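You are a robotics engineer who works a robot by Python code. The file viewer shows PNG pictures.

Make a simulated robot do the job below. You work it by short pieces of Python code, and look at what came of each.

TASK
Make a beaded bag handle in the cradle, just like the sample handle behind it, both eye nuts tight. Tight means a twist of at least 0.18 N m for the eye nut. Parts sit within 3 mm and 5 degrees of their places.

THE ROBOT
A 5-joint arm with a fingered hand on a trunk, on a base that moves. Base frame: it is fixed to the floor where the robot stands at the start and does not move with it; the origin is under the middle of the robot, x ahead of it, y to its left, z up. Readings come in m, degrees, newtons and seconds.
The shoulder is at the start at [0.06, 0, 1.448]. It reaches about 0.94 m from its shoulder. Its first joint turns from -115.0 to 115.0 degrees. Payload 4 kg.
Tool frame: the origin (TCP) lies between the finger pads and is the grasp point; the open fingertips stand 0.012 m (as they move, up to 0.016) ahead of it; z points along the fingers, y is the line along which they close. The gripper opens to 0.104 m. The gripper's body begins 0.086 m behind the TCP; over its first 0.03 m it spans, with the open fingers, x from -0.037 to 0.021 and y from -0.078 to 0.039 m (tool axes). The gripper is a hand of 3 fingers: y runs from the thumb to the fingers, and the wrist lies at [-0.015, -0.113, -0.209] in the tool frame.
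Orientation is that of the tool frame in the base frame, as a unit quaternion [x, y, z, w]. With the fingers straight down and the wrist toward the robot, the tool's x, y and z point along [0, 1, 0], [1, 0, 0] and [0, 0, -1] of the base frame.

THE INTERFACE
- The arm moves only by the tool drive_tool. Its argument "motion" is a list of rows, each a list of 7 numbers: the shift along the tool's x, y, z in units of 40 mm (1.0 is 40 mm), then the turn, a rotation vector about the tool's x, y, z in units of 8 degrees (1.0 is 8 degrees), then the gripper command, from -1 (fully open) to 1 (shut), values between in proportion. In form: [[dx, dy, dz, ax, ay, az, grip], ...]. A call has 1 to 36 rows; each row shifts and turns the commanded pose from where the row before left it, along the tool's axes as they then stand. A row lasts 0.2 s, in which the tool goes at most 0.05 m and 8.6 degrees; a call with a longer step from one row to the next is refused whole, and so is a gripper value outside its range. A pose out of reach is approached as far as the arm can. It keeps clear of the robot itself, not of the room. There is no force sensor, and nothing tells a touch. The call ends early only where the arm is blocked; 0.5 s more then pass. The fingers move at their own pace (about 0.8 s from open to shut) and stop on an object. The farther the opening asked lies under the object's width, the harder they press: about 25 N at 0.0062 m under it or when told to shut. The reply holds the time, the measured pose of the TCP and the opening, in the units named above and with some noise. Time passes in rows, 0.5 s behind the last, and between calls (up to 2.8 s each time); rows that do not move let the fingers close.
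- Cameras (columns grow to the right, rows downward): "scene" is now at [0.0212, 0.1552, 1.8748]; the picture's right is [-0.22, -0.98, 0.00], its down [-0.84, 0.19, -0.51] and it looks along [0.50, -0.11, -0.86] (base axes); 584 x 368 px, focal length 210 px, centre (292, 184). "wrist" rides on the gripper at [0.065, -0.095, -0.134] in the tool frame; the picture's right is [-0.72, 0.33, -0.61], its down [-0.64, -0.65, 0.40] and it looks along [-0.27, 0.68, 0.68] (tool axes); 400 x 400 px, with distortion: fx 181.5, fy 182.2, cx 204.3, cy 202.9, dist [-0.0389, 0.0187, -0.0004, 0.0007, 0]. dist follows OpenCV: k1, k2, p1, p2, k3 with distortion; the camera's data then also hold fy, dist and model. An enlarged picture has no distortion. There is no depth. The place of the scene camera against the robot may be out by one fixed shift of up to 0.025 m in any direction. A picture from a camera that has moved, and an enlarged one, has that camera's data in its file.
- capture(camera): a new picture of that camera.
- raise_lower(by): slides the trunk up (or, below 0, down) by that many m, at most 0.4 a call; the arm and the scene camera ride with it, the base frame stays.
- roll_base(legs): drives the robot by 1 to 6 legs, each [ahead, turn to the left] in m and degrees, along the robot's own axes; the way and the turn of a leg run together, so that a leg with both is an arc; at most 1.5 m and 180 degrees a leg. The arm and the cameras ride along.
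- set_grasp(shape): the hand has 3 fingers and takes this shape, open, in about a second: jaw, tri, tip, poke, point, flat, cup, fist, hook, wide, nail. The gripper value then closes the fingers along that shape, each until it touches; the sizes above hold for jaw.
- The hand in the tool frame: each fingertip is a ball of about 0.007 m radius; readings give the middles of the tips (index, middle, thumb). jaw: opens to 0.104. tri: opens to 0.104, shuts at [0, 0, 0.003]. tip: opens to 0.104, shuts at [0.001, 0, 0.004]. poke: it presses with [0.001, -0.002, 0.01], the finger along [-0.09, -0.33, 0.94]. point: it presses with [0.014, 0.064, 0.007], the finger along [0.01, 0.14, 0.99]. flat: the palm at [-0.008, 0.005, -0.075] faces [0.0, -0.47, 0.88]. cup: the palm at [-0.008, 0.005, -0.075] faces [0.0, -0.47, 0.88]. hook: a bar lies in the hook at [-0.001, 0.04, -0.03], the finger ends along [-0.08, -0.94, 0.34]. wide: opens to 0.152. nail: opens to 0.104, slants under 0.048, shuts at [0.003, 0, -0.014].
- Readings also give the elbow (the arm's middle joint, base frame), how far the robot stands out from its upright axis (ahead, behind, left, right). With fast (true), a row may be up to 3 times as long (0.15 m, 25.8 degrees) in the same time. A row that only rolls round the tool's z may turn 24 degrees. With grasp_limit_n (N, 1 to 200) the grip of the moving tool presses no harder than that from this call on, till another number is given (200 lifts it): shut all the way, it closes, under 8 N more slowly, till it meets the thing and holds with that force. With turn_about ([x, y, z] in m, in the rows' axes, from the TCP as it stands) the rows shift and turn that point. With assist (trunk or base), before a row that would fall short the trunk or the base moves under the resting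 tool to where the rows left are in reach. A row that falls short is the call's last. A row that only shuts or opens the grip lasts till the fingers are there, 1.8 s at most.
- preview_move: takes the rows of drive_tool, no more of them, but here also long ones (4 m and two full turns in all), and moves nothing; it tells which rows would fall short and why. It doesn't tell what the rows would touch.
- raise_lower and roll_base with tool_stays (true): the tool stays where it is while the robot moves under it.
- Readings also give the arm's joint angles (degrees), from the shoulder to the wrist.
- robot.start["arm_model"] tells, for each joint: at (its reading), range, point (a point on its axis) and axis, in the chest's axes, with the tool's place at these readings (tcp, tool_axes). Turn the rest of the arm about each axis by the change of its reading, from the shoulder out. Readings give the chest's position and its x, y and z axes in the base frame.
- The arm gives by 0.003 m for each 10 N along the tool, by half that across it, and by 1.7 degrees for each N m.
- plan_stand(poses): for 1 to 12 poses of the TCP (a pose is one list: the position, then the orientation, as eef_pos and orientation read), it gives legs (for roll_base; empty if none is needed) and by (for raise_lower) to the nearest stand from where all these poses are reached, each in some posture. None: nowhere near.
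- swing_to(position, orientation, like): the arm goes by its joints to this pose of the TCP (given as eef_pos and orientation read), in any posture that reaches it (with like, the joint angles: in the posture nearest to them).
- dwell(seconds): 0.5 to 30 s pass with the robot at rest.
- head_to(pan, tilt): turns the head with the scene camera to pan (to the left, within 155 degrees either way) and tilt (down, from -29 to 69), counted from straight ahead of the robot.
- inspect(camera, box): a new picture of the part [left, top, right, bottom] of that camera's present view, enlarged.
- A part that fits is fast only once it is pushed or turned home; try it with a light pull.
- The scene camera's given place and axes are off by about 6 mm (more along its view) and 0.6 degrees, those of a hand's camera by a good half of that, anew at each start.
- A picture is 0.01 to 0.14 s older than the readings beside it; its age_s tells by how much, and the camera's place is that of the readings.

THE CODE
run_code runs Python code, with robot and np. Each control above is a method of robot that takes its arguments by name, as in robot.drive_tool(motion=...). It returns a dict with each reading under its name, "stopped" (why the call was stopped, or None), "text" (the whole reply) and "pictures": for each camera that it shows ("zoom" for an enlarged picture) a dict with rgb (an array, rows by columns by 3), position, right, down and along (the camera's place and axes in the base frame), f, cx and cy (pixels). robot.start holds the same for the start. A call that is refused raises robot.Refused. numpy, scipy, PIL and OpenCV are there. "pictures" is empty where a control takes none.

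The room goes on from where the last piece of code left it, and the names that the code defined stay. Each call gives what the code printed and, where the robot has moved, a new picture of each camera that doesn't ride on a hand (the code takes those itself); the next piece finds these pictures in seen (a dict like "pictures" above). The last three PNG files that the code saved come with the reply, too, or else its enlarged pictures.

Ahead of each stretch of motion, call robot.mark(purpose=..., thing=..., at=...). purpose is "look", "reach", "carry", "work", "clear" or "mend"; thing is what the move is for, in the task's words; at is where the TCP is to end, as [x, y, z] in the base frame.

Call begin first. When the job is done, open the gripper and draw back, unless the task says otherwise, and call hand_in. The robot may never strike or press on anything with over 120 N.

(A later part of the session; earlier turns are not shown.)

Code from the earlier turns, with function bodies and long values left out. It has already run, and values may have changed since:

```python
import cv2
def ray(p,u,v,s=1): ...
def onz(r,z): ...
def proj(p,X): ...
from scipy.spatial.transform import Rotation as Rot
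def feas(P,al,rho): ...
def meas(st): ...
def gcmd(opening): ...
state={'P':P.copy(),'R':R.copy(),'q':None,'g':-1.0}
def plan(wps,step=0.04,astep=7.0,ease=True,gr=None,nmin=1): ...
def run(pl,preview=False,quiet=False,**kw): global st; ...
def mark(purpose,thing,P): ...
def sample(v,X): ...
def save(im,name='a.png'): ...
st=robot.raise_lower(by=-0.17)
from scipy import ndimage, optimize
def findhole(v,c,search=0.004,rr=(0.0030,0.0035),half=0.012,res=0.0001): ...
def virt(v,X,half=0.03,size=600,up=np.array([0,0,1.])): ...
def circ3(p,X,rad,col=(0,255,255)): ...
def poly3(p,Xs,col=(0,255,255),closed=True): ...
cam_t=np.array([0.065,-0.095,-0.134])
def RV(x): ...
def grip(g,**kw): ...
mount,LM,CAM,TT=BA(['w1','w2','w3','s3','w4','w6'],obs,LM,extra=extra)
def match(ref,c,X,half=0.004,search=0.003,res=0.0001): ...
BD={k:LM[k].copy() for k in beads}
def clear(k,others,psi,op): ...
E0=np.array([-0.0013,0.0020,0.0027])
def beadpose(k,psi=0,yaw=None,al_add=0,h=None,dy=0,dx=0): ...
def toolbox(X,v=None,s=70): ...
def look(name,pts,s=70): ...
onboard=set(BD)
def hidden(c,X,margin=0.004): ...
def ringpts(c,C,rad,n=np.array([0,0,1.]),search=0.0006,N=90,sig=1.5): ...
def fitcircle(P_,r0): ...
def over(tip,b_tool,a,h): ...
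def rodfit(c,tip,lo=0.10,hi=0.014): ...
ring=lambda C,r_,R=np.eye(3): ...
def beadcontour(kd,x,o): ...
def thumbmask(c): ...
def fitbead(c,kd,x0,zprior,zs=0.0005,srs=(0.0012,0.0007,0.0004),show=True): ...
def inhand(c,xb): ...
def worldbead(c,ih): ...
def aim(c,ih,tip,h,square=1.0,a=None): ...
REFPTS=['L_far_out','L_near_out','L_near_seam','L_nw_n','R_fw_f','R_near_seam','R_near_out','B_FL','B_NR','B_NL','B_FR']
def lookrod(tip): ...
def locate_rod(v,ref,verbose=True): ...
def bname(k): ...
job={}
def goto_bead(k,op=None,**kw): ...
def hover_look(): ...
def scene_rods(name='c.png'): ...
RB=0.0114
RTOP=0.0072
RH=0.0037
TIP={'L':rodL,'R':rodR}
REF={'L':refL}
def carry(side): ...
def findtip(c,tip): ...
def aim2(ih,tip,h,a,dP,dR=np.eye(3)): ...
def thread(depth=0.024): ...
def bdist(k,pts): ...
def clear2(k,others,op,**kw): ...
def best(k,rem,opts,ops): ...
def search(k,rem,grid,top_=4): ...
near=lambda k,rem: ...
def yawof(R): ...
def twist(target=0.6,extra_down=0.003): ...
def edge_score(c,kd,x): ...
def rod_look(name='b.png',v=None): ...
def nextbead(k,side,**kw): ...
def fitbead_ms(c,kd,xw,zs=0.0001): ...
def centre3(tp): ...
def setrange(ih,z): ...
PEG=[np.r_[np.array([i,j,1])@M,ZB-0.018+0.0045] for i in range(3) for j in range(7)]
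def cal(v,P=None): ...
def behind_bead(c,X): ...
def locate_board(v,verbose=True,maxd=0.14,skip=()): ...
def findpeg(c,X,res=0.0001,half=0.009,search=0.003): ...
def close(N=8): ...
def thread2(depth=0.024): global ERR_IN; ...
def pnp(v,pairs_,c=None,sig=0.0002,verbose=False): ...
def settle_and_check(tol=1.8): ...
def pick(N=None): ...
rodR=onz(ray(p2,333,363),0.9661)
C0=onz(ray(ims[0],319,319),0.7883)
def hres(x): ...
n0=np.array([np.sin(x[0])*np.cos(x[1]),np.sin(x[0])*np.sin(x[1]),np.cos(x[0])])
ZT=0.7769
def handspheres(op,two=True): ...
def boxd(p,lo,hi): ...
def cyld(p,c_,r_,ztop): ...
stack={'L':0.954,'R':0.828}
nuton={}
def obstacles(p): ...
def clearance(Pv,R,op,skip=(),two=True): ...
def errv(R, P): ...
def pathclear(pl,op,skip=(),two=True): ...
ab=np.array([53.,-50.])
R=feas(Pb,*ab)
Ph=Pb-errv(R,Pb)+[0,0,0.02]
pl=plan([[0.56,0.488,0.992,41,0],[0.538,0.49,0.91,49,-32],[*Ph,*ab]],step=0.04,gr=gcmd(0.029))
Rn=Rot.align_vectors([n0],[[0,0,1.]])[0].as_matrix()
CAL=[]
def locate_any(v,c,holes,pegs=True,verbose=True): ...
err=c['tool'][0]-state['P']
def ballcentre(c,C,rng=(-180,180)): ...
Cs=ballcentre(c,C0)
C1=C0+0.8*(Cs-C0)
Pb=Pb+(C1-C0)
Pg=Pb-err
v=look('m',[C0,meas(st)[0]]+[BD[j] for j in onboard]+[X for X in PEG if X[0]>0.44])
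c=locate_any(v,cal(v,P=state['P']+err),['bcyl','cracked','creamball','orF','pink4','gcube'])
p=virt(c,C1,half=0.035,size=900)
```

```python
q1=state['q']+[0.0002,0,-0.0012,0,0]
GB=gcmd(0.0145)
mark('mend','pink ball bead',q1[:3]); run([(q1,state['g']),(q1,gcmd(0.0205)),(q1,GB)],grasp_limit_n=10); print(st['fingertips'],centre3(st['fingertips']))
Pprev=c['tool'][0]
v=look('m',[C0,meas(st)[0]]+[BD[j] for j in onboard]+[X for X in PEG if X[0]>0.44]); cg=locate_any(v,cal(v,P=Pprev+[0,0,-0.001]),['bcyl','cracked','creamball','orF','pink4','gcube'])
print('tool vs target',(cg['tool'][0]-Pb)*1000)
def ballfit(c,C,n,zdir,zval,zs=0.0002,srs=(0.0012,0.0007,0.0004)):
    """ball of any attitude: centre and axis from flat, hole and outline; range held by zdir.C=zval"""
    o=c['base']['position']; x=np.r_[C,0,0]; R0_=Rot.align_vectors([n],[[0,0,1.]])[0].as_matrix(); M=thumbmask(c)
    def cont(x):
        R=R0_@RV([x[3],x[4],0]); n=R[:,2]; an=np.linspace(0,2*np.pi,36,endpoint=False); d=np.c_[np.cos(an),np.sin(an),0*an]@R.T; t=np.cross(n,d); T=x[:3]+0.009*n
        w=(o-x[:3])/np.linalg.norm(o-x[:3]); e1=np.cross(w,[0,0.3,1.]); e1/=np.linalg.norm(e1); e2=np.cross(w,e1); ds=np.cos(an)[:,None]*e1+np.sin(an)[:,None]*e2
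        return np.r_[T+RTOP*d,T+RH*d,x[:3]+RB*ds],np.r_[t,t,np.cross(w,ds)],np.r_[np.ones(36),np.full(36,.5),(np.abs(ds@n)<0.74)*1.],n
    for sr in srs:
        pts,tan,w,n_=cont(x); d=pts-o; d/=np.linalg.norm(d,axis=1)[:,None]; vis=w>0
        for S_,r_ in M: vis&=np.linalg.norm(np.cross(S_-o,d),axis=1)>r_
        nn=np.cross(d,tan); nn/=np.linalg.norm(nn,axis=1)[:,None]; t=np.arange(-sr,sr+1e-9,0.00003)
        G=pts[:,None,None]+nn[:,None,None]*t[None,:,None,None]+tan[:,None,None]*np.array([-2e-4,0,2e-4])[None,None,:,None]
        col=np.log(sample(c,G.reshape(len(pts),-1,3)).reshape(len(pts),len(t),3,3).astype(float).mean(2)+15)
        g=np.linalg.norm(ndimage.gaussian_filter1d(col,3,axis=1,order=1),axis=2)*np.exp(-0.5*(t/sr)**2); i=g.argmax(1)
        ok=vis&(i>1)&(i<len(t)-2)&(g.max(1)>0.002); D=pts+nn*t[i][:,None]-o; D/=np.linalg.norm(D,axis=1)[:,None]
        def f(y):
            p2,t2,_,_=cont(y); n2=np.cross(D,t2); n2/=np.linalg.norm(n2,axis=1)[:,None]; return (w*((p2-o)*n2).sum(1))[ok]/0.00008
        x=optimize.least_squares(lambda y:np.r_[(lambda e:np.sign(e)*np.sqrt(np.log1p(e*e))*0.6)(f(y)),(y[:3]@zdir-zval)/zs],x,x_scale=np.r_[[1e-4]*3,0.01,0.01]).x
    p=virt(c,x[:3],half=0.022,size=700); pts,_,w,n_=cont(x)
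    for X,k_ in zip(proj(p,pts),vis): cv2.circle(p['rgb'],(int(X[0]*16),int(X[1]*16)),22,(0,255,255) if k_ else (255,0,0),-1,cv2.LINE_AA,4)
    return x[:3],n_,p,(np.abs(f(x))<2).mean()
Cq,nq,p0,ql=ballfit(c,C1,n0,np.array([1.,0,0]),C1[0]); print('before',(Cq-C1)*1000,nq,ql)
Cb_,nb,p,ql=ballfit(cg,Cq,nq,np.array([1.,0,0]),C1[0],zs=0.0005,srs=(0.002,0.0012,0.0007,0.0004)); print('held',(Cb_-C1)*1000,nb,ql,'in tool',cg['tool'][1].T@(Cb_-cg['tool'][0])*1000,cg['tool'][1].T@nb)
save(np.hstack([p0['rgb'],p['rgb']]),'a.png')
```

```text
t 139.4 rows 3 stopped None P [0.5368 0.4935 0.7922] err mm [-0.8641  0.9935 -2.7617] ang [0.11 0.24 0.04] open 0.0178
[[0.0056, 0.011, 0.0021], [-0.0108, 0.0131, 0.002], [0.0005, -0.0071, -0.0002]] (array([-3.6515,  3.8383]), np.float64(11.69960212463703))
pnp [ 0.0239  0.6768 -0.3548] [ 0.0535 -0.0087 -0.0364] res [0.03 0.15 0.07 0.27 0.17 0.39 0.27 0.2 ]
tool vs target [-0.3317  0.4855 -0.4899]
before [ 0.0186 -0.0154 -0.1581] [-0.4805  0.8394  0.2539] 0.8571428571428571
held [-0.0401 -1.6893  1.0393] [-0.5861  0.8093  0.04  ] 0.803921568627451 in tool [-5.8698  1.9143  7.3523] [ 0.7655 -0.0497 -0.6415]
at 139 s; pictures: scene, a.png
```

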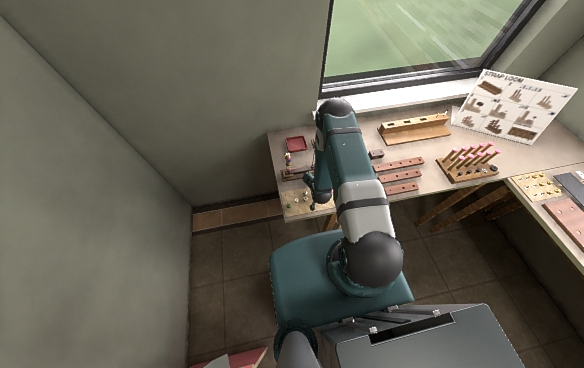

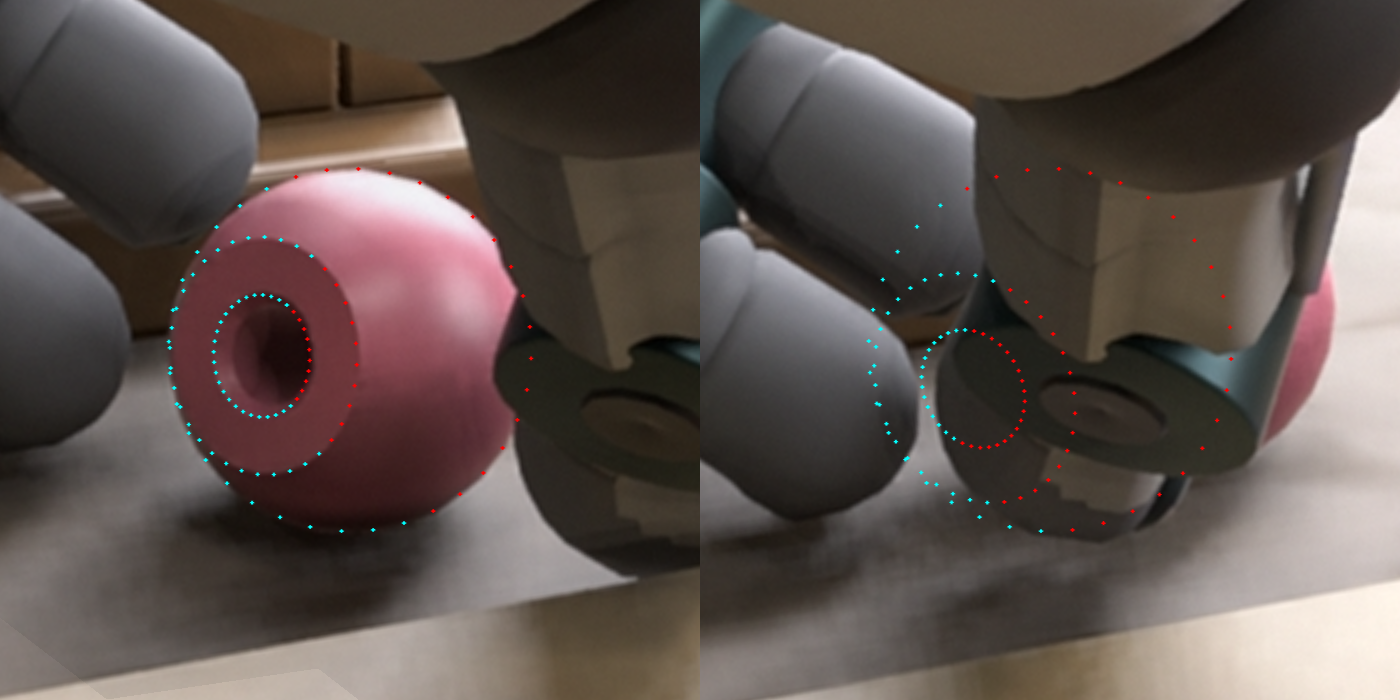

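```python
print(st['text'])
r_=robot.capture(camera='wrist'); print(r_['text'],r_['taken'])
v=look('m',[C0,meas(st)[0],C0+[0,-0.02,0],C0+[0.02,-0.04,0],C0+[0,-0.06,0]]+[BD[j] for j in onboard]); c=cal(v,P=cg['tool'][0])
p=virt(c,C0+[0,-0.01,0],half=0.06,size=1000); circ3(p,C1,0.0114); save(p['rgb'],'a.png')
z=robot.inspect(camera='scene',box=[295,160,365,210])['pictures']['zoom']; save(cv2.resize(z['rgb'],None,fx=2,fy=2,interpolation=cv2.INTER_CUBIC),'b.png')
```

```text
t: 139.4
eef_pos: [0.7116, 0.159, 0.7922]
orientation: [0.657, 0.681, -0.206, 0.248]
opening: 0.0178
shape: jaw
fingertips: [[0.0056, 0.011, 0.0021], [-0.0108, 0.0131, 0.002], [0.0005, -0.0071, -0.0002]]
joint angles: [5.4, 77.0, 0.0, 115.5, 0.0, -65.3, -49.8]
elbow: [0.6161, 0.2438, 1.3189]
joints allow a turn about the tool's z of: [0.0, 0.0]
trunk travel left (down, up): [-0.791, 0.199]
robot x, y, heading: [0.2873, 0.4693, -29.1]
stands out: [0.566, 0.286, 0.326, 0.326]
chest position: [0.2876, 0.4672, 1.2766]
chest axes: [[0.8716, -0.4903, 0.0001], [0.4903, 0.8716, -0.0002], [0.0, 0.0002, 1.0]]
head pan, tilt: [-12.5, 59.3]
taken
at 139 s; pictures: a.png, b.png
```

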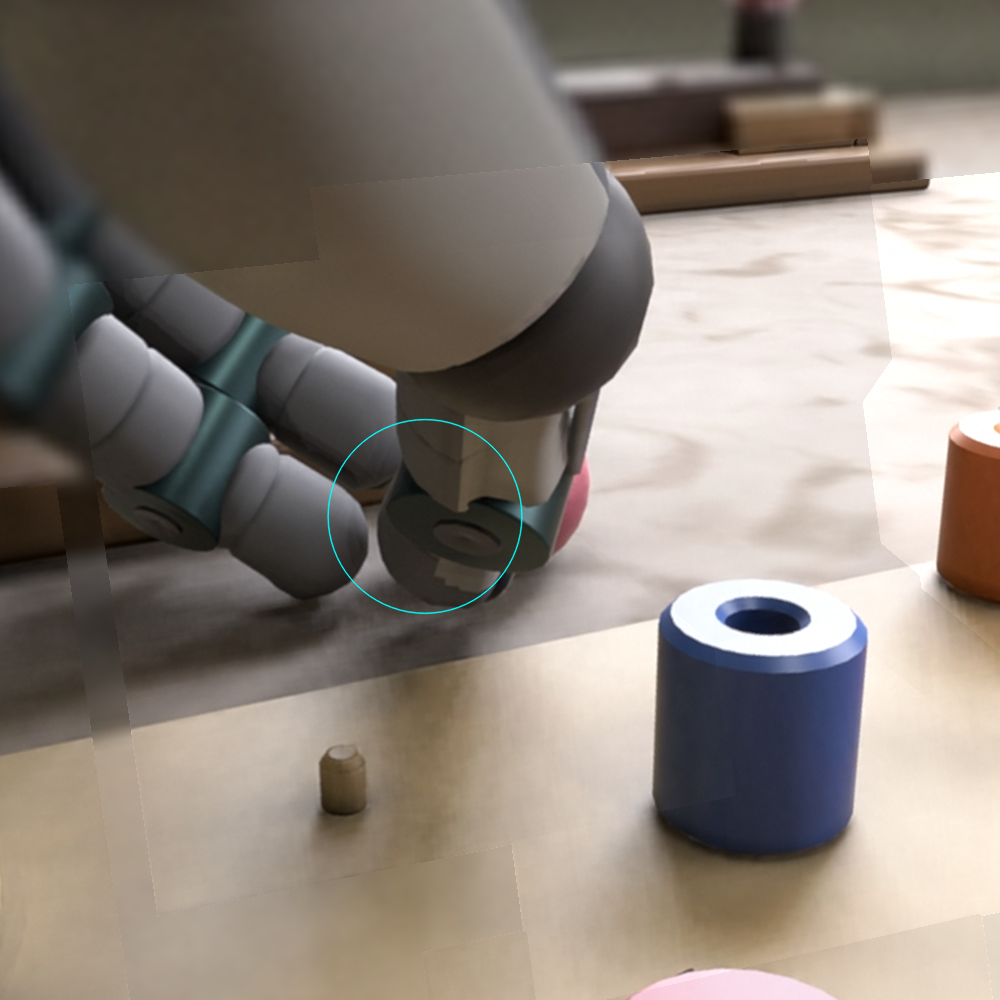

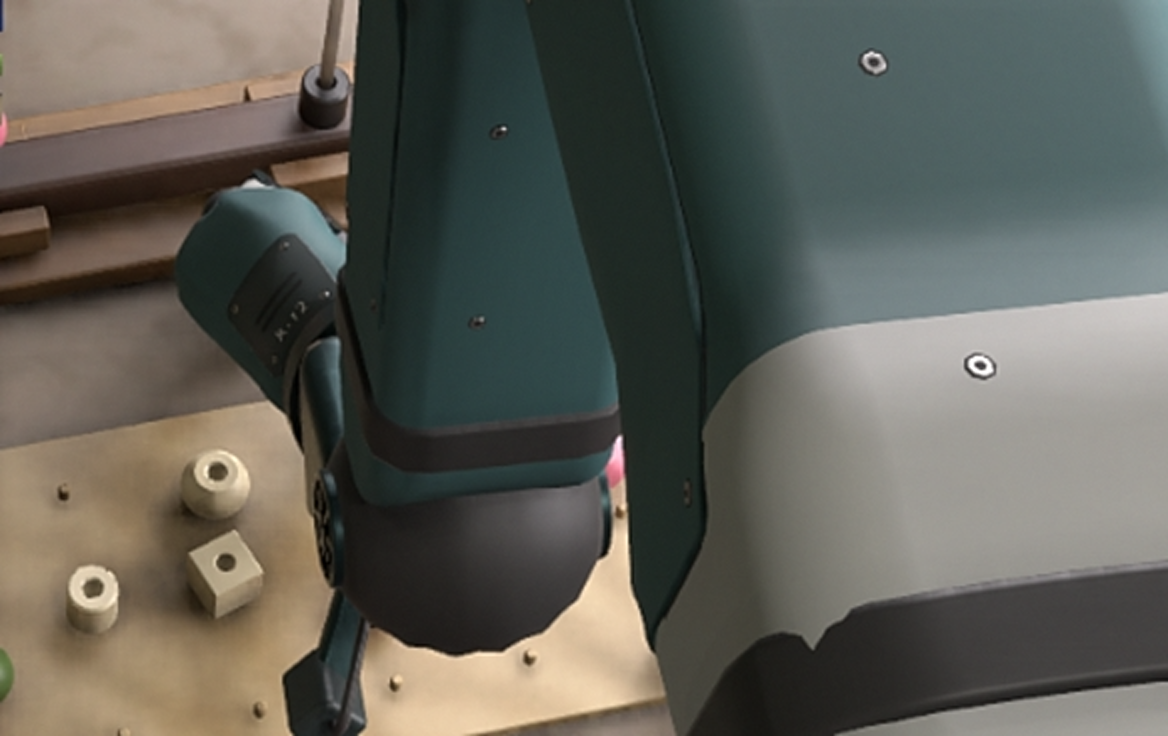

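```python
q=state['q'].copy(); q1=q+[-0.002,0.004,0.012,0,0]; q2=q+[-0.002,0.002,0.034,-6,18]
mark('mend','pink ball bead',q2[:3]); run([(q1,state['g']),((q1+q2)/2,gcmd(0.029)),(0.1*q1+0.9*q2,gcmd(0.029)),(q2,gcmd(0.029))],grasp_limit_n=8); print(st['fingertips'])
v=look('m',[C0,meas(st)[0],C0+[0,-0.02,0],C0+[0.02,-0.04,0],C0+[0,-0.06,0]]+[BD[j] for j in onboard]+[X for X in PEG if X[0]>0.44])
c=locate_any(v,cal(v,P=state['P']+errv(state['R'],state['P'])),['bcyl','cracked','creamball','orF','pink4','gcube'])
p=virt(c,C0+[0,-0.01,0],half=0.06,size=1000); circ3(p,C1,0.0114); save(p['rgb'],'a.png')
```

```text
Traceback (most recent call last):
  File "code76", line 2, in <module>
    mark('mend','pink ball bead',q2[:3]); run([(q1,state['g']),((q1+q2)/2,gcmd(0.029)),(0.1*q1+0.9*q2,gcmd(0.029)),(q2,gcmd(0.029))],grasp_limit_n=8); print(st['fingertips'])
                                          ~~~^^^^^^^^^^^^^^^^^^^^^^^^^^^^^^^^^^^^^^^^^^^^^^^^^^^^^^^^^^^^^^^^^^^^^^^^^^^^^^^^^^^^^^^^^^^^^^^^^^^^^^^^
  File "code13", line 34, in run
    st=robot.drive_tool(motion=rows,**kw)
Refused: row 2 steps farther than a row can; nothing moved
at 139 s; pictures: scene
```

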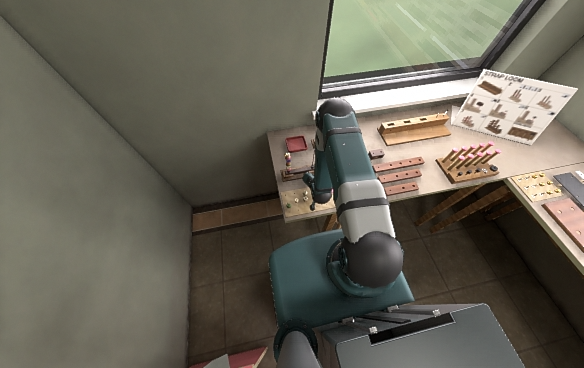

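```python
pl=[(q1,state['g'])]+[(q1+(q2-q1)*t,gcmd(0.029)) for t in (0.33,0.66,0.9,1.0)]
mark('mend','pink ball bead',q2[:3]); run(pl,grasp_limit_n=8); print(st['fingertips'])
v=look('m',[C0,meas(st)[0],C0+[0,-0.02,0],C0+[0.02,-0.04,0],C0+[0,-0.06,0]]+[BD[j] for j in onboard]+[X for X in PEG if X[0]>0.44])
c=locate_any(v,cal(v,P=state['P']+errv(state['R'],state['P'])),['bcyl','cracked','creamball','orF','pink4','gcube'])
p=virt(c,C0+[0,-0.01,0],half=0.06,size=1000); circ3(p,C1,0.0114); save(p['rgb'],'a.png')
```

```text
t 141.0 rows 5 stopped None P [0.5365 0.4939 0.8273] err mm [ 0.8859 -0.5735 -1.6617] ang [0.04 0.05 0.13] open 0.0281
[[0.0064, 0.0216, 0.0038], [-0.0106, 0.0206, 0.0038], [0.0009, -0.0216, 0.0029]]
pnp [ 0.1199 -0.0693 -0.4777] [ 0.0045 -0.0046 -0.0228] res [0.14 0.24 0.15 0.15 0.09 0.11 2.82 0.52 0.11]
at 141 s; pictures: scene, a.png
```

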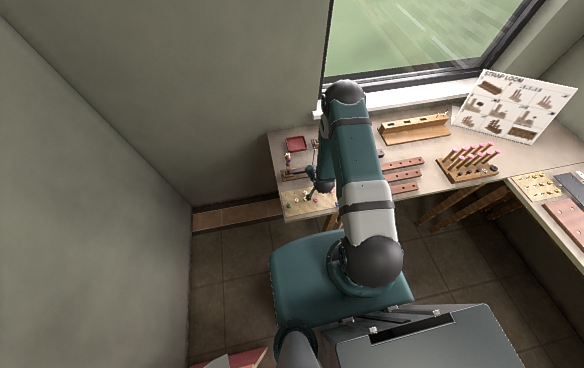

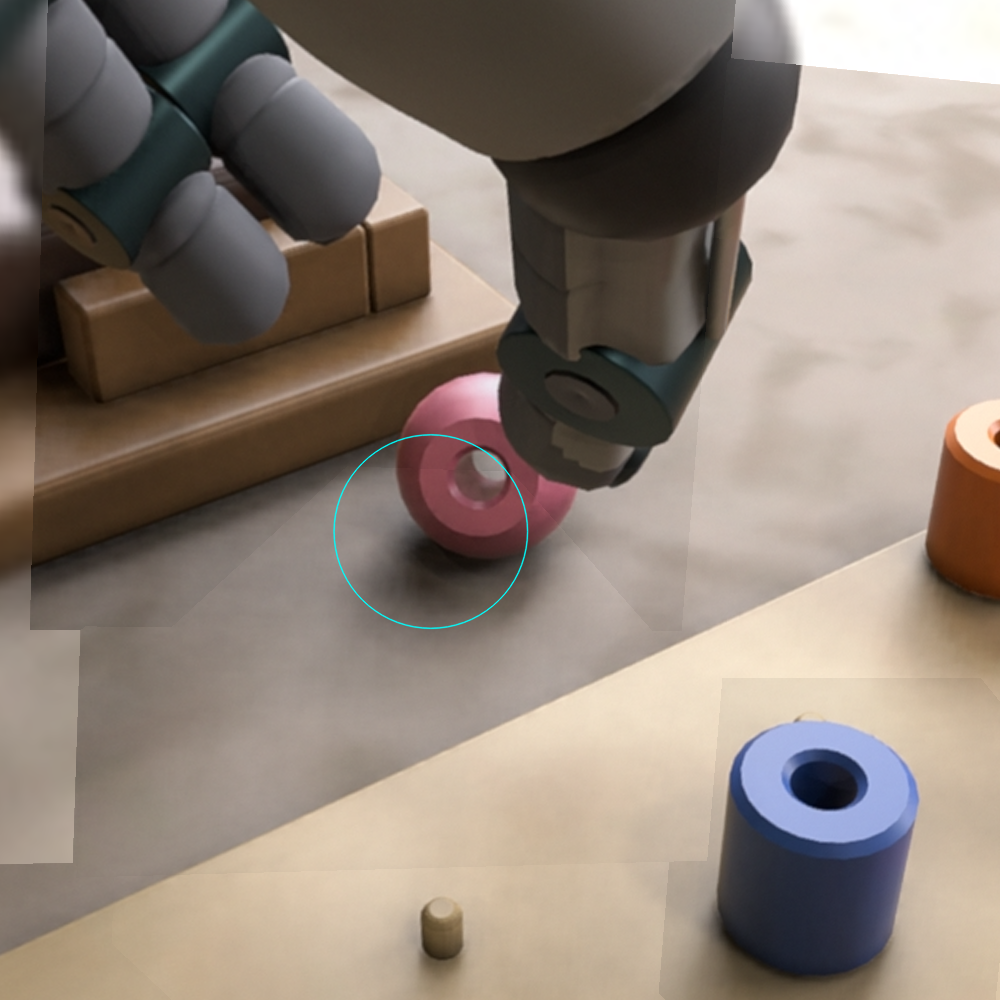

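```python
C2=onz(ray(p,488,465),0.7881); print(C2)
d_=c['base']['position']-C2; d_/=np.linalg.norm(d_)
ng=d_-0.11*p['right']+0.15*p['down']; ng/=np.linalg.norm(ng)
C2,n2,p2,ql=ballfit(c,C2,ng,np.array([0,0,1.]),0.7881); print(C2,n2,np.degrees(np.arccos(n2[2])),np.degrees(np.arctan2(n2[1],n2[0])),ql); save(p2['rgb'],'a.png')
out=[]
for al in range(25,66,5):
    for rho in range(-90,-25,5):
        R=feas(C2,al,rho); Pv=C2-R@(np.array([0.0,0.0005,0.0040])+E0); R=feas(Pv,al,rho); nt=R.T@n2
        lat=np.degrees(np.arcsin(np.array([[.36,.93,0],[-.61,.79,0],[0,-1,0]])@nt))
        cl=clearance(Pv,R,0.027)
        if np.abs(lat).max()<32 and cl[0][0]>-1:
            a=optimize.fsolve(lambda a:(feas(rodR,*a)@nt)[:2],[45,40]); print(al,rho,'n',nt.round(2),'lat',lat.round(),'rod',a.round(),cl[:3])
```

```text
[0.5501 0.4742 0.7881]
[0.5503 0.4741 0.7881] [-0.6831  0.5876  0.4336] 64.30290655479227 139.29742928677857 0.9176470588235294
50 -55 n [ 0.41 -0.24 -0.88] lat [ -5. -26.  14.] rod [32. 51.] [(0.0, 'table', 'f'), (0.7, 'plate', 'f'), (3.5, 'cradle', 'f')]
50 -50 n [ 0.44 -0.28 -0.85] lat [ -6. -29.  16.] rod [32. 56.] [(0.9, 'plate', 'f'), (1.1, 'table', 'f'), (2.7, 'cradle', 'f')]
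50 -45 n [ 0.46 -0.32 -0.83] lat [ -7. -32.  18.] rod [31. 62.] [(1.2, 'plate', 'f'), (2.1, 'cradle', 'f'), (2.2, 'table', 'f')]
55 -60 n [ 0.32 -0.19 -0.93] lat [ -3. -20.  11.] rod [31. 38.] [(-0.2, 'table', 'f'), (2.2, 'plate', 'f'), (4.5, 'board', 't')]
55 -55 n [ 0.35 -0.22 -0.91] lat [ -4. -23.  12.] rod [31. 43.] [(1.1, 'table', 'f'), (2.0, 'plate', 'f'), (3.5, 'board', 't')]
55 -50 n [ 0.38 -0.25 -0.89] lat [ -5. -25.  14.] rod [31. 48.] [(2.2, 'plate', 'f'), (2.2, 'table', 'f'), (2.5, 'board', 't')]
55 -45 n [ 0.41 -0.28 -0.87] lat [ -7. -28.  16.] rod [30. 54.] [(1.7, 'board', 't'), (1.8, 'table', 't'), (2.3, 'plate', 'f')]
55 -40 n [ 0.43 -0.31 -0.85] lat [ -8. -31.  18.] rod [30. 59.] [(0.9, 'board', 't'), (1.0, 'table', 't'), (2.2, 'plate', 'f')]
60 -65 n [ 0.21 -0.14 -0.97] lat [ -3. -14.   8.] rod [31. 24.] [(-0.5, 'table', 'f'), (2.9, 'board', 't'), (3.6, 'plate', 'f')]
60 -60 n [ 0.25 -0.16 -0.95] lat [ -3. -16.   9.] rod [31. 29.] [(0.8, 'table', 'f'), (1.7, 'board', 't'), (3.2, 'plate', 'f')]
60 -55 n [ 0.29 -0.18 -0.94] lat [ -4. -19.  11.] rod [31. 35.] [(0.6, 'board', 't'), (2.1, 'table', 'f'), (3.1, 'plate', 'f')]
60 -50 n [ 0.32 -0.21 -0.92] lat [ -5. -21.  12.] rod [30. 40.] [(-0.4, 'board', 't'), (1.2, 'table', 't'), (3.4, 'plate', 'f')]
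65 -70 n [ 0.1  -0.1  -0.99] lat [-3. -8.  6.] rod [32. 11.] [(-0.9, 'table', 'f'), (1.4, 'board', 't'), (4.8, 'plate', 'f')]
65 -65 n [ 0.15 -0.11 -0.98] lat [ -3. -10.   6.] rod [32. 16.] [(0.1, 'board', 't'), (0.5, 'table', 'f'), (4.2, 'plate', 'f')]
at 141 s; pictures: a.png
```

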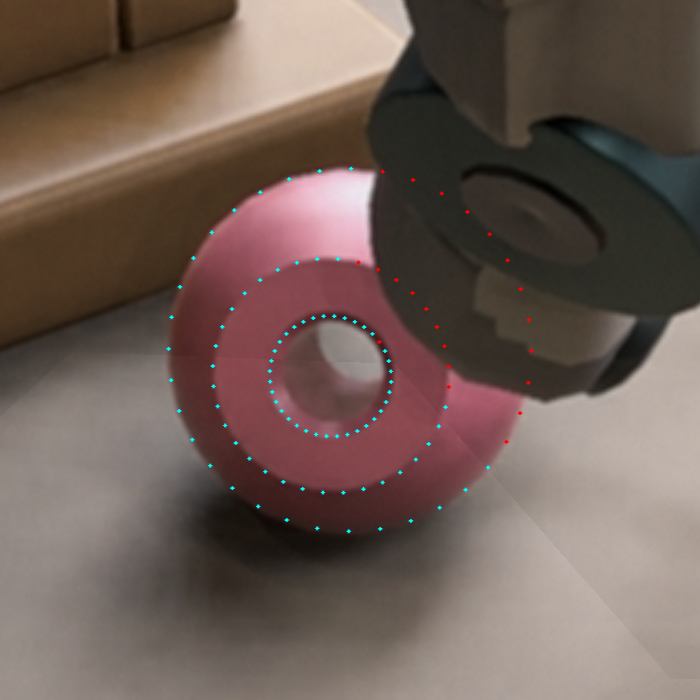

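```python
ab=np.array([57.5,-57.]); bo=np.array([0.0,0.0008,0.0038])+E0
R=feas(C2,*ab); Pb=C2-R@bo; R=feas(Pb,*ab); Pb=C2-R@bo; print(clearance(Pb,R,0.027)[:5])
print([( (t[0]-cm[0]-errv(cm[1],cm[0]))*1000).round(1) for t,m_,cm in CAL])
err=errv(R,Pb)+[0.0002,-0.0003,-0.0005]; Ph=Pb-err+[0,0,0.012]
pl=plan([[*(Ph+[-0.001,0.002,0.008]),*(ab+[-2,5])],[*Ph,*ab]],step=0.012,gr=gcmd(0.029)); print(pathclear(pl,0.029))
mark('mend','pink ball bead',Ph); run(pl)
HL=['bcyl','cracked','creamball','orF','pink4','gcube']
def lookm(C,P):
    v=look('m',[C,meas(st)[0]]+[BD[j] for j in onboard]+[X for X in PEG if X[0]>0.44]); return locate_any(v,cal(v,P=P),HL)
c=lookm(C2,state['P']+err); err=c['tool'][0]-state['P']; print('err',err*1000)
Cq,nq,p0,ql=ballfit(c,C2,n2,np.array([0,0,1.]),C2[2],zs=0.0001); print((Cq-C2)*1000,nq,ql,(ballcentre(c,C2)-C2)*1000)
p=virt(c,C2,half=0.035,size=700); circ3(p,C2,0.0114); save(np.hstack([p['rgb'],p0['rgb']]),'a.png')
```

```text
[(0.9, 'table', 'f'), (2.3, 'board', 't'), (2.7, 'plate', 'f'), (6.1, 'cradle', 'f'), (12.5, 'bcyl', 't')]
[array([ 0.5, -0.7, -1.2]), array([ 0.2, -0.9, -0.3]), array([-0. , -0.2, -0.5]), array([ 0.1, -0.1, -0.5])]
[(7.7, 'cradle', 'f'), (7.7, 'plate', 'f'), (13.5, 'table', 'f'), (14.8, 'board', 't'), (16.4, 'orF', 't')]
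t 142.7 rows 6 stopped None P [0.5469 0.4762 0.8055] err mm [ 0.9045 -1.5472 -2.3027] ang [-0.1   0.05  0.04] open 0.0285
pnp [ 0.2057 -0.1742 -0.3443] [ 0.0671 -0.0071 -0.0435] res [0.14 0.01 0.2  0.22 0.16 0.38 0.3  0.58 0.36]
err [-1.1201 -1.1951 -4.596 ]
[-0.5079  0.0247 -0.0633] [-0.6811  0.58    0.4469] 0.8333333333333334 [-0.1173 -0.0899 -0.2311]
at 143 s; pictures: scene, a.png
```

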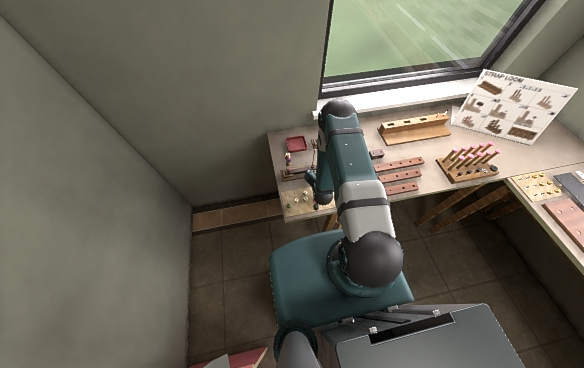

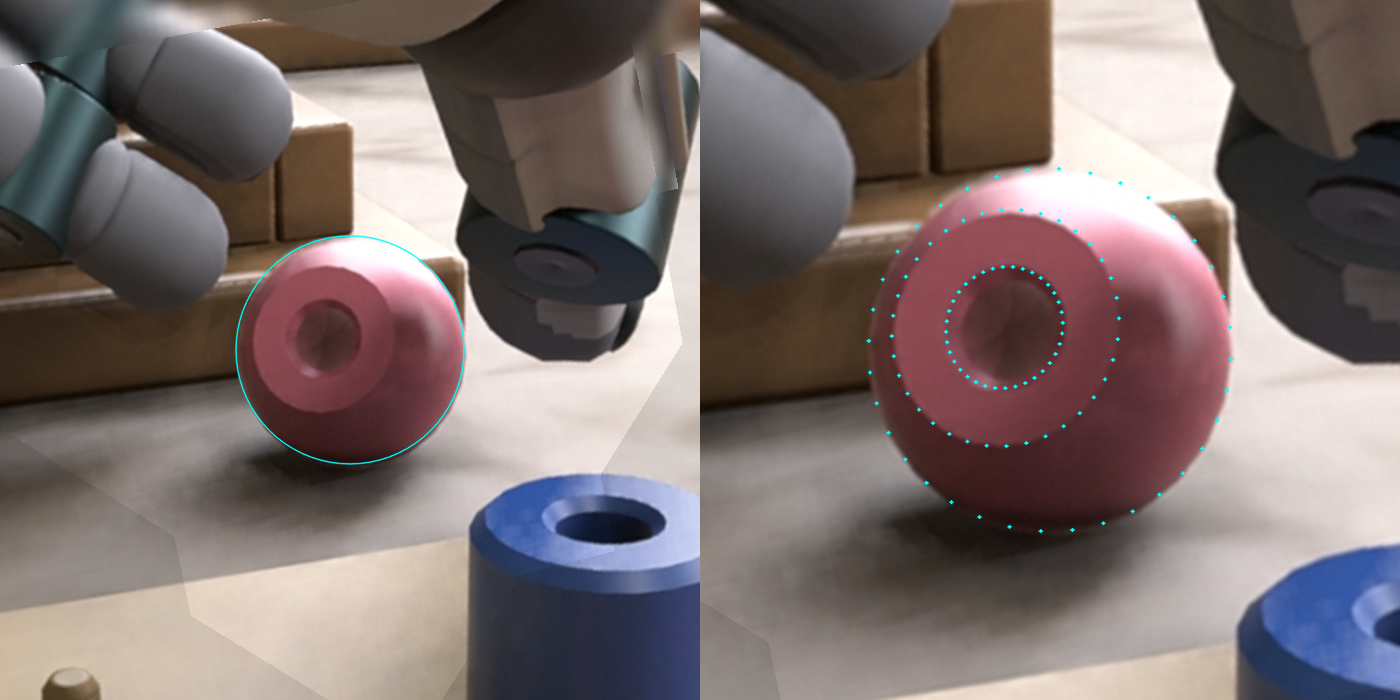

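```python
C2=C2+[-0.0002,0,-0.0002]; Pb=C2-R@bo; Pg=Pb-err-[0,0,0.0002]
mark('mend','pink ball bead',Pg); run(plan([[*Pg,*ab]],step=0.006))
c=lookm(C2,state['P']+err); Cq,nq,p0,ql=ballfit(c,C2,n2,np.array([1.,0,0]),C2[0],zs=0.0001)
print('tool vs target',(c['tool'][0]-Pb)*1000,'ball moved',(Cq-C2)*1000,nq,'true tool',(c['tool'][1].T@(Cq-c['tool'][0])-E0)*1000,st['fingertips'])
p=virt(c,C2,half=0.035,size=700); circ3(p,C2,0.0114)
for t in st['fingertips']: circ3(p,c['tool'][0]+c['tool'][1]@(np.array(t)+E0),0.0067,(255,255,0))
save(np.hstack([p['rgb'],p0['rgb']]),'a.png')
```

```text
t 143.9 rows 4 stopped None P [0.5455 0.4792 0.7945] err mm [-0.1199  1.2165 -1.2972] ang [-0.04 -0.17  0.11] open 0.0285
pnp [-0.2906  0.1944  0.5326] [ 0.0302 -0.0116 -0.0209] res [0.12 0.02 0.07 0.15 0.15 0.3  0.19 0.26]
tool vs target [-0.3032  0.1587  0.3342] ball moved [ 0.0278 -0.0894 -0.0692] [-0.6798  0.5763  0.4536] true tool [0.0032 0.8659 4.3827] [[0.0064, 0.0216, 0.0038], [-0.0106, 0.0206, 0.0038], [0.0009, -0.0216, 0.0029]]
at 144 s; pictures: scene, a.png
```

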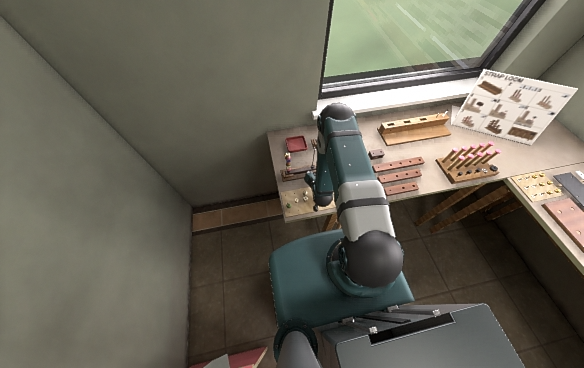

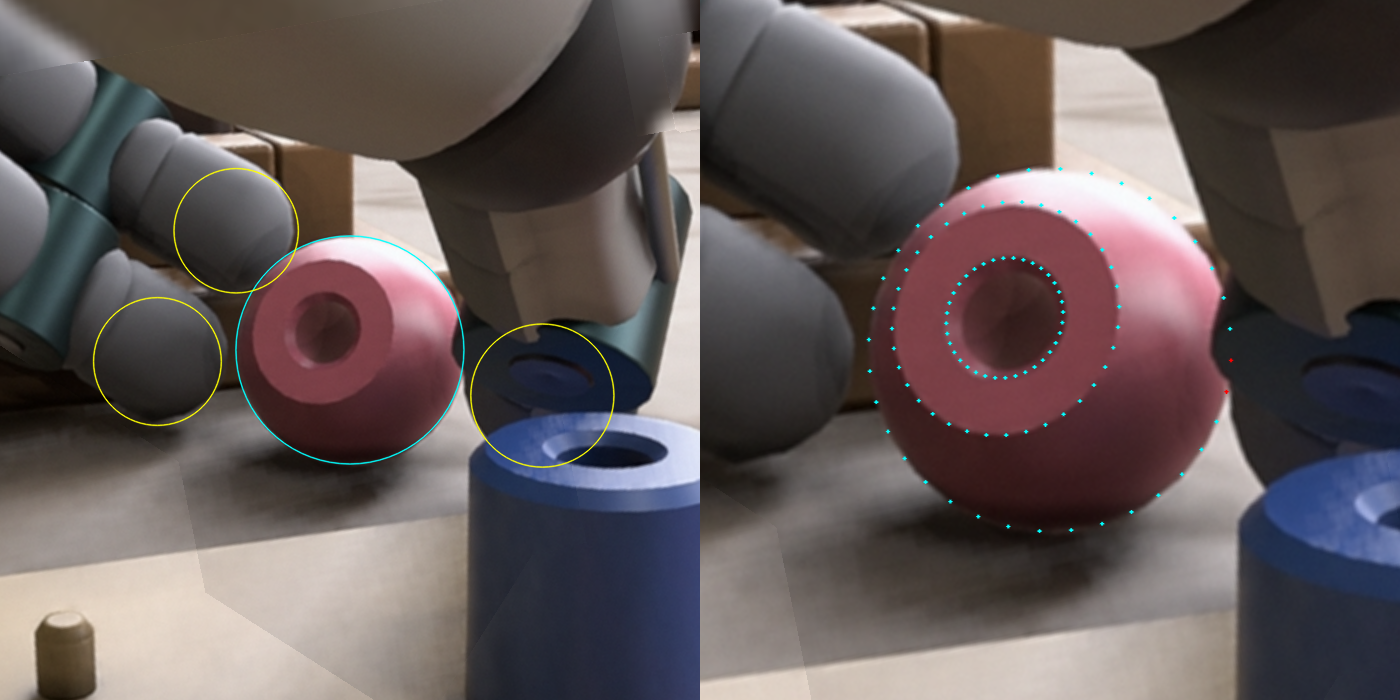

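```python
mark('mend','pink ball bead',state['P']); grip(1.0,grasp_limit_n=4); print(st['fingertips'],centre3(st['fingertips']))
v=look('m',[C2,meas(st)[0]]); cg=cal(v,P=c['tool'][0])
Cb_,nb,p,ql=ballfit(cg,Cq,nq,np.array([1.,0,0]),Cq[0],zs=0.0004,srs=(0.002,0.0012,0.0007,0.0004)); print('held',(Cb_-Cq)*1000,nb,ql,'true tool',(cg['tool'][1].T@(Cb_-cg['tool'][0])-E0)*1000,cg['tool'][1].T@nb)
p3=virt(cg,C2,half=0.035,size=700); circ3(p3,C2,0.0114); save(np.hstack([p3['rgb'],p['rgb']]),'a.png')
```

```text
t 145.0 rows 1 stopped None P [0.5458 0.4794 0.7933] err mm [ 0.2265  1.4165 -2.4972] ang [-0.04 -0.17  0.11] open 0.0151
[[0.0056, 0.0154, 0.0042], [-0.0108, 0.0116, 0.0052], [-0.0016, -0.019, 0.0028]] (array([ 0.8914, -1.568 ]), np.float64(17.60917188492608))
held [ 0.1355 -2.1934 -0.6231] [-0.675   0.5912  0.4415] 0.9702970297029703 true tool [-0.893  -0.357   6.0975] [ 0.2989 -0.1738 -0.9383]
at 145 s; pictures: scene, a.png
```

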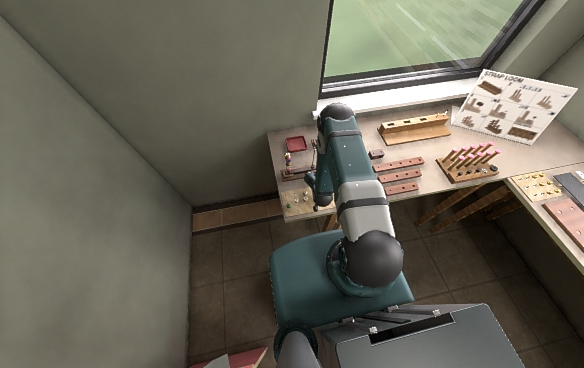

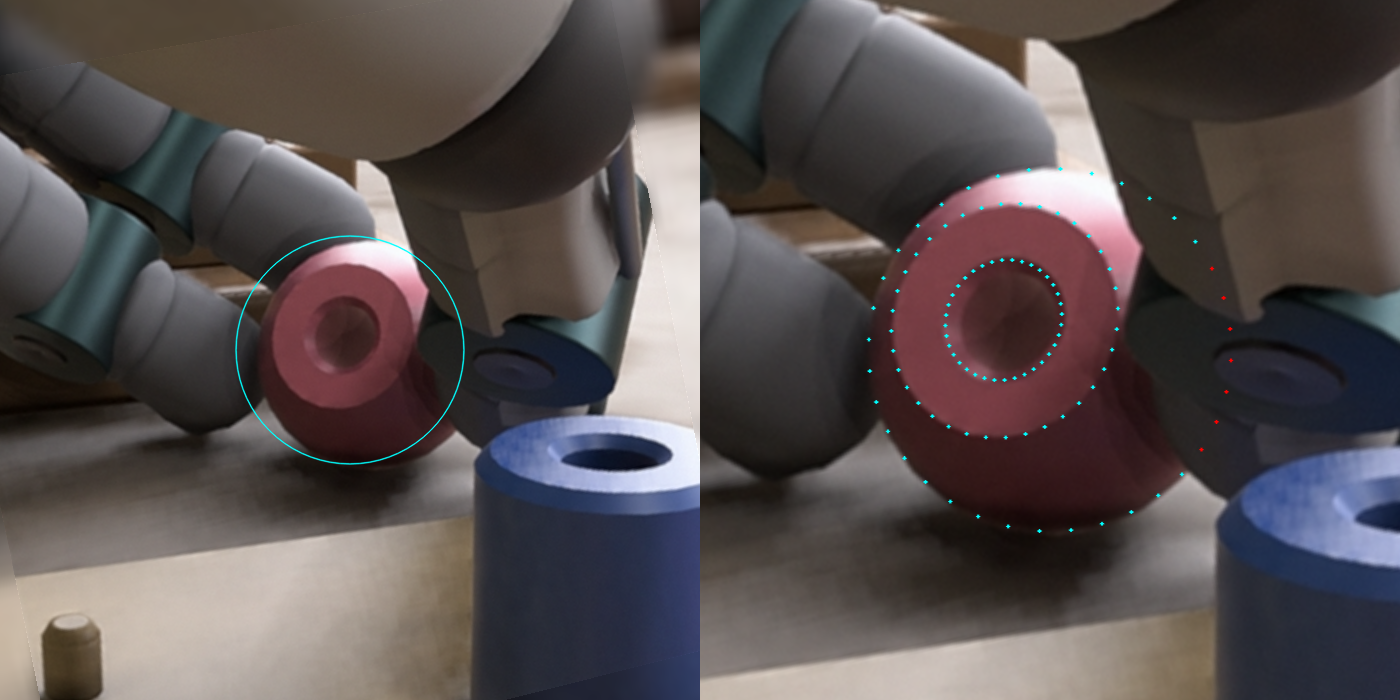

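```python
P_,R_=cg['tool']; o_=cam_t+mount[:3]; ct=R_.T@(Cb_-P_); d_=ct-o_; ct=o_+d_*((E0[1]-0.0013)-o_[1])/d_[1]; nt=R_.T@nb; print((ct-E0)*1000)
q=state['q'].copy(); q1=q+[-0.002,0,0.012,0,0]
mark('mend','pink ball bead',q1[:3]); run([(q+(q1-q)*0.4,1.0),(q1,1.0)]); print(st['fingertips'],centre3(st['fingertips']))
v=look('m',[meas(st)[0]]); c=cal(v,P=state['P']+err); P_,R_=c['tool']
Cb2,nb2,p,ql=ballfit(c,P_+R_@ct,R_@nt,R_[:,1],(P_+R_@ct)@R_[:,1],zs=0.0001); print('drift',(R_.T@(Cb2-P_)-ct)*1000,R_.T@nb2,nt,ql); save(p['rgb'],'a.png')
```

```text
[-0.2146 -1.3     4.6559]
t 146.0 rows 2 stopped None P [0.5429 0.4785 0.8057] err mm [-0.7216  0.5227 -2.0972] ang [-0.13  0.11  0.19] open 0.0147
[[0.0061, 0.0138, 0.0047], [-0.0112, 0.0107, 0.0031], [-0.0002, -0.017, 0.0028]] (array([-0.183 , -0.9592]), np.float64(16.040858547429654))
drift [ 0.793   0.0267 -0.8464] [ 0.3365 -0.1758 -0.9251] [ 0.2989 -0.1738 -0.9383] 0.826530612244898
at 146 s; pictures: scene, a.png
```

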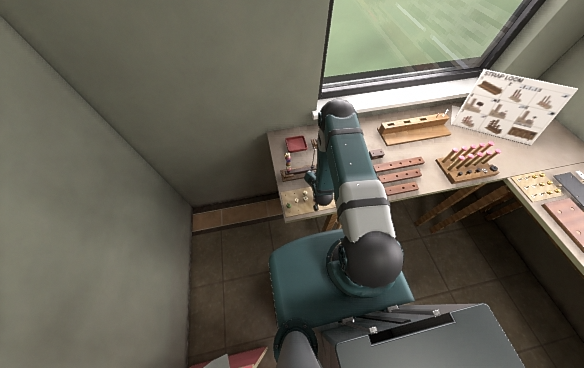

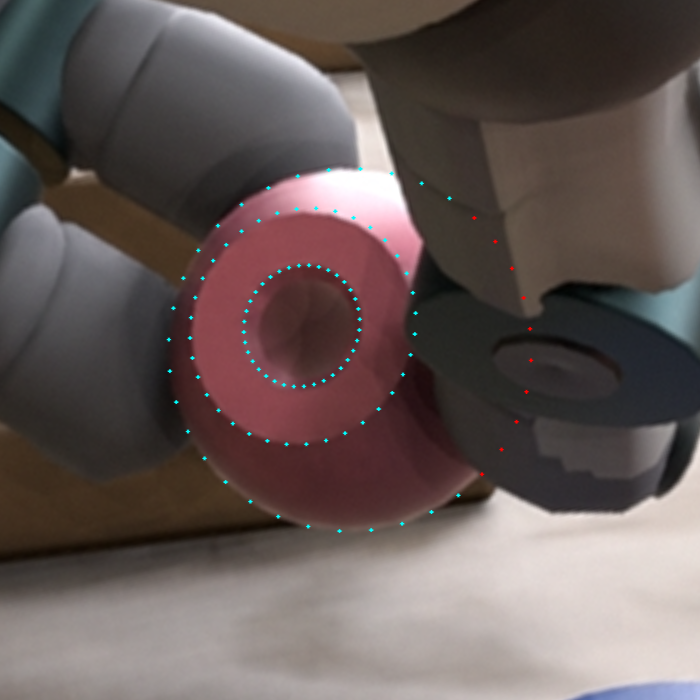

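```python
def range_by_priors(ct,prior,sig):
    d=ct-o_; d/=np.linalg.norm(d); t=((prior+E0-ct)*d/sig**2).sum()/((d/sig)**2).sum(); return ct+t*d
ct=range_by_priors(R_.T@(Cb2-P_),np.array([-0.0002,-0.0006,0.0044]),np.array([.0007,.0008,.0006])); nt=R_.T@nb2; print((ct-E0)*1000)
job.update(k='pink3',side='R',held='pink ball bead'); job['ih']={'c':ct,'R':Rot.align_vectors([nt],[[0,0,1.]])[0].as_matrix()}
a=optimize.fsolve(lambda a:(feas(rodR,*a)@nt)[:2],[31,35]); Rr=feas(rodR,*a); print(a)
Ph=over(rodR+[-0.002,-0.009,0],ct-nt*0.009,a,0.014)-errv(Rr,rodR)
q=state['q'].copy()
pl=plan([[0.541,0.478,0.86,52,-38],[0.545,0.479,0.95,42,-2],[0.568,0.48,1.0,34,26],[*Ph,*a]],step=0.042,astep=8)
print(len(pl),pathclear(pl,0.017)); txt=run(pl,preview=True); print(txt.split('\n')[0])
if txt.startswith('every'):
    mark('carry','pink ball bead',Ph); run(pl); print(st['fingertips'],centre3(st['fingertips']))
    v=lookrod(rodR); c=cal(v,P=state['P']+errv(state['R'],state['P'])); pr=[]
    for j in REFPTS:
        if hidden(c,LM[j]): continue
        Y_,sc=match(REF['R'],c,LM[j],half=0.005,search=0.004)
        if Y_ is not None and sc>0.7: pr.append((LM[j],Y_))
    c=pnp(v,pr,c,sig=0.00015,verbose=True); P_,R_=c['tool']; print('err',(P_-state['P'])*1000,'expected',errv(state['R'],state['P'])*1000); CAL.append((c['tool'],v['meas'],v['cmd']))
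    Cb2,nb2,p,ql=ballfit(c,P_+R_@ct,R_@nt,R_[:,2],(P_+R_@ct)@R_[:,2],zs=0.0001,srs=(0.002,0.0012,0.0007,0.0004)); print('drift',(R_.T@(Cb2-P_)-ct)*1000,'axis',nb2,ql)
    p2=virt(c,rodR,half=0.01,size=700); poly3(p2,ring(rodR,0.0015)); poly3(p2,ring(rodR-[0,0,0.012],0.0025)); save(np.hstack([p['rgb'],p2['rgb']]),'a.png')
    p3=virt(c,rodR,half=0.04,size=700); poly3(p3,[rodR,rodR-[0,0,0.13]]); save(p3['rgb'],'b.png')
```

```text
[ 0.2095 -0.7544  4.5979]
[32.3675 38.9427]
15 [(19.4, 'cradle', 'f'), (21.1, 'rodR', 'f'), (21.5, 'plate', 'f'), (23.9, 'stackR', 'f'), (25.3, 'table', 'f')]
every row is in reach
t 149.3 rows 15 stopped None P [0.6079 0.4813 0.995 ] err mm [ 1.422   1.2798 -2.7506] ang [-0.09  0.17  0.28] open 0.0132
[[0.0061, 0.0138, 0.0047], [-0.011, 0.0117, 0.0038], [-0.0011, -0.0165, 0.0031]] (array([-0.8152, -0.5622]), np.float64(15.940306738255957))
pnp [1.7847 0.6188 0.0253] [ 0.0094 -0.0496  0.0435] res [1.23 0.08 0.15 0.14]
err [ 2.9625  0.162  -1.2633] expected [ 0.9913 -0.5136 -1.3131]
drift [-0.0572 -0.1531  0.0284] axis [-0.0092  0.0044  0.9999] 0.8181818181818182
at 149 s; pictures: scene, a.png, b.png
```

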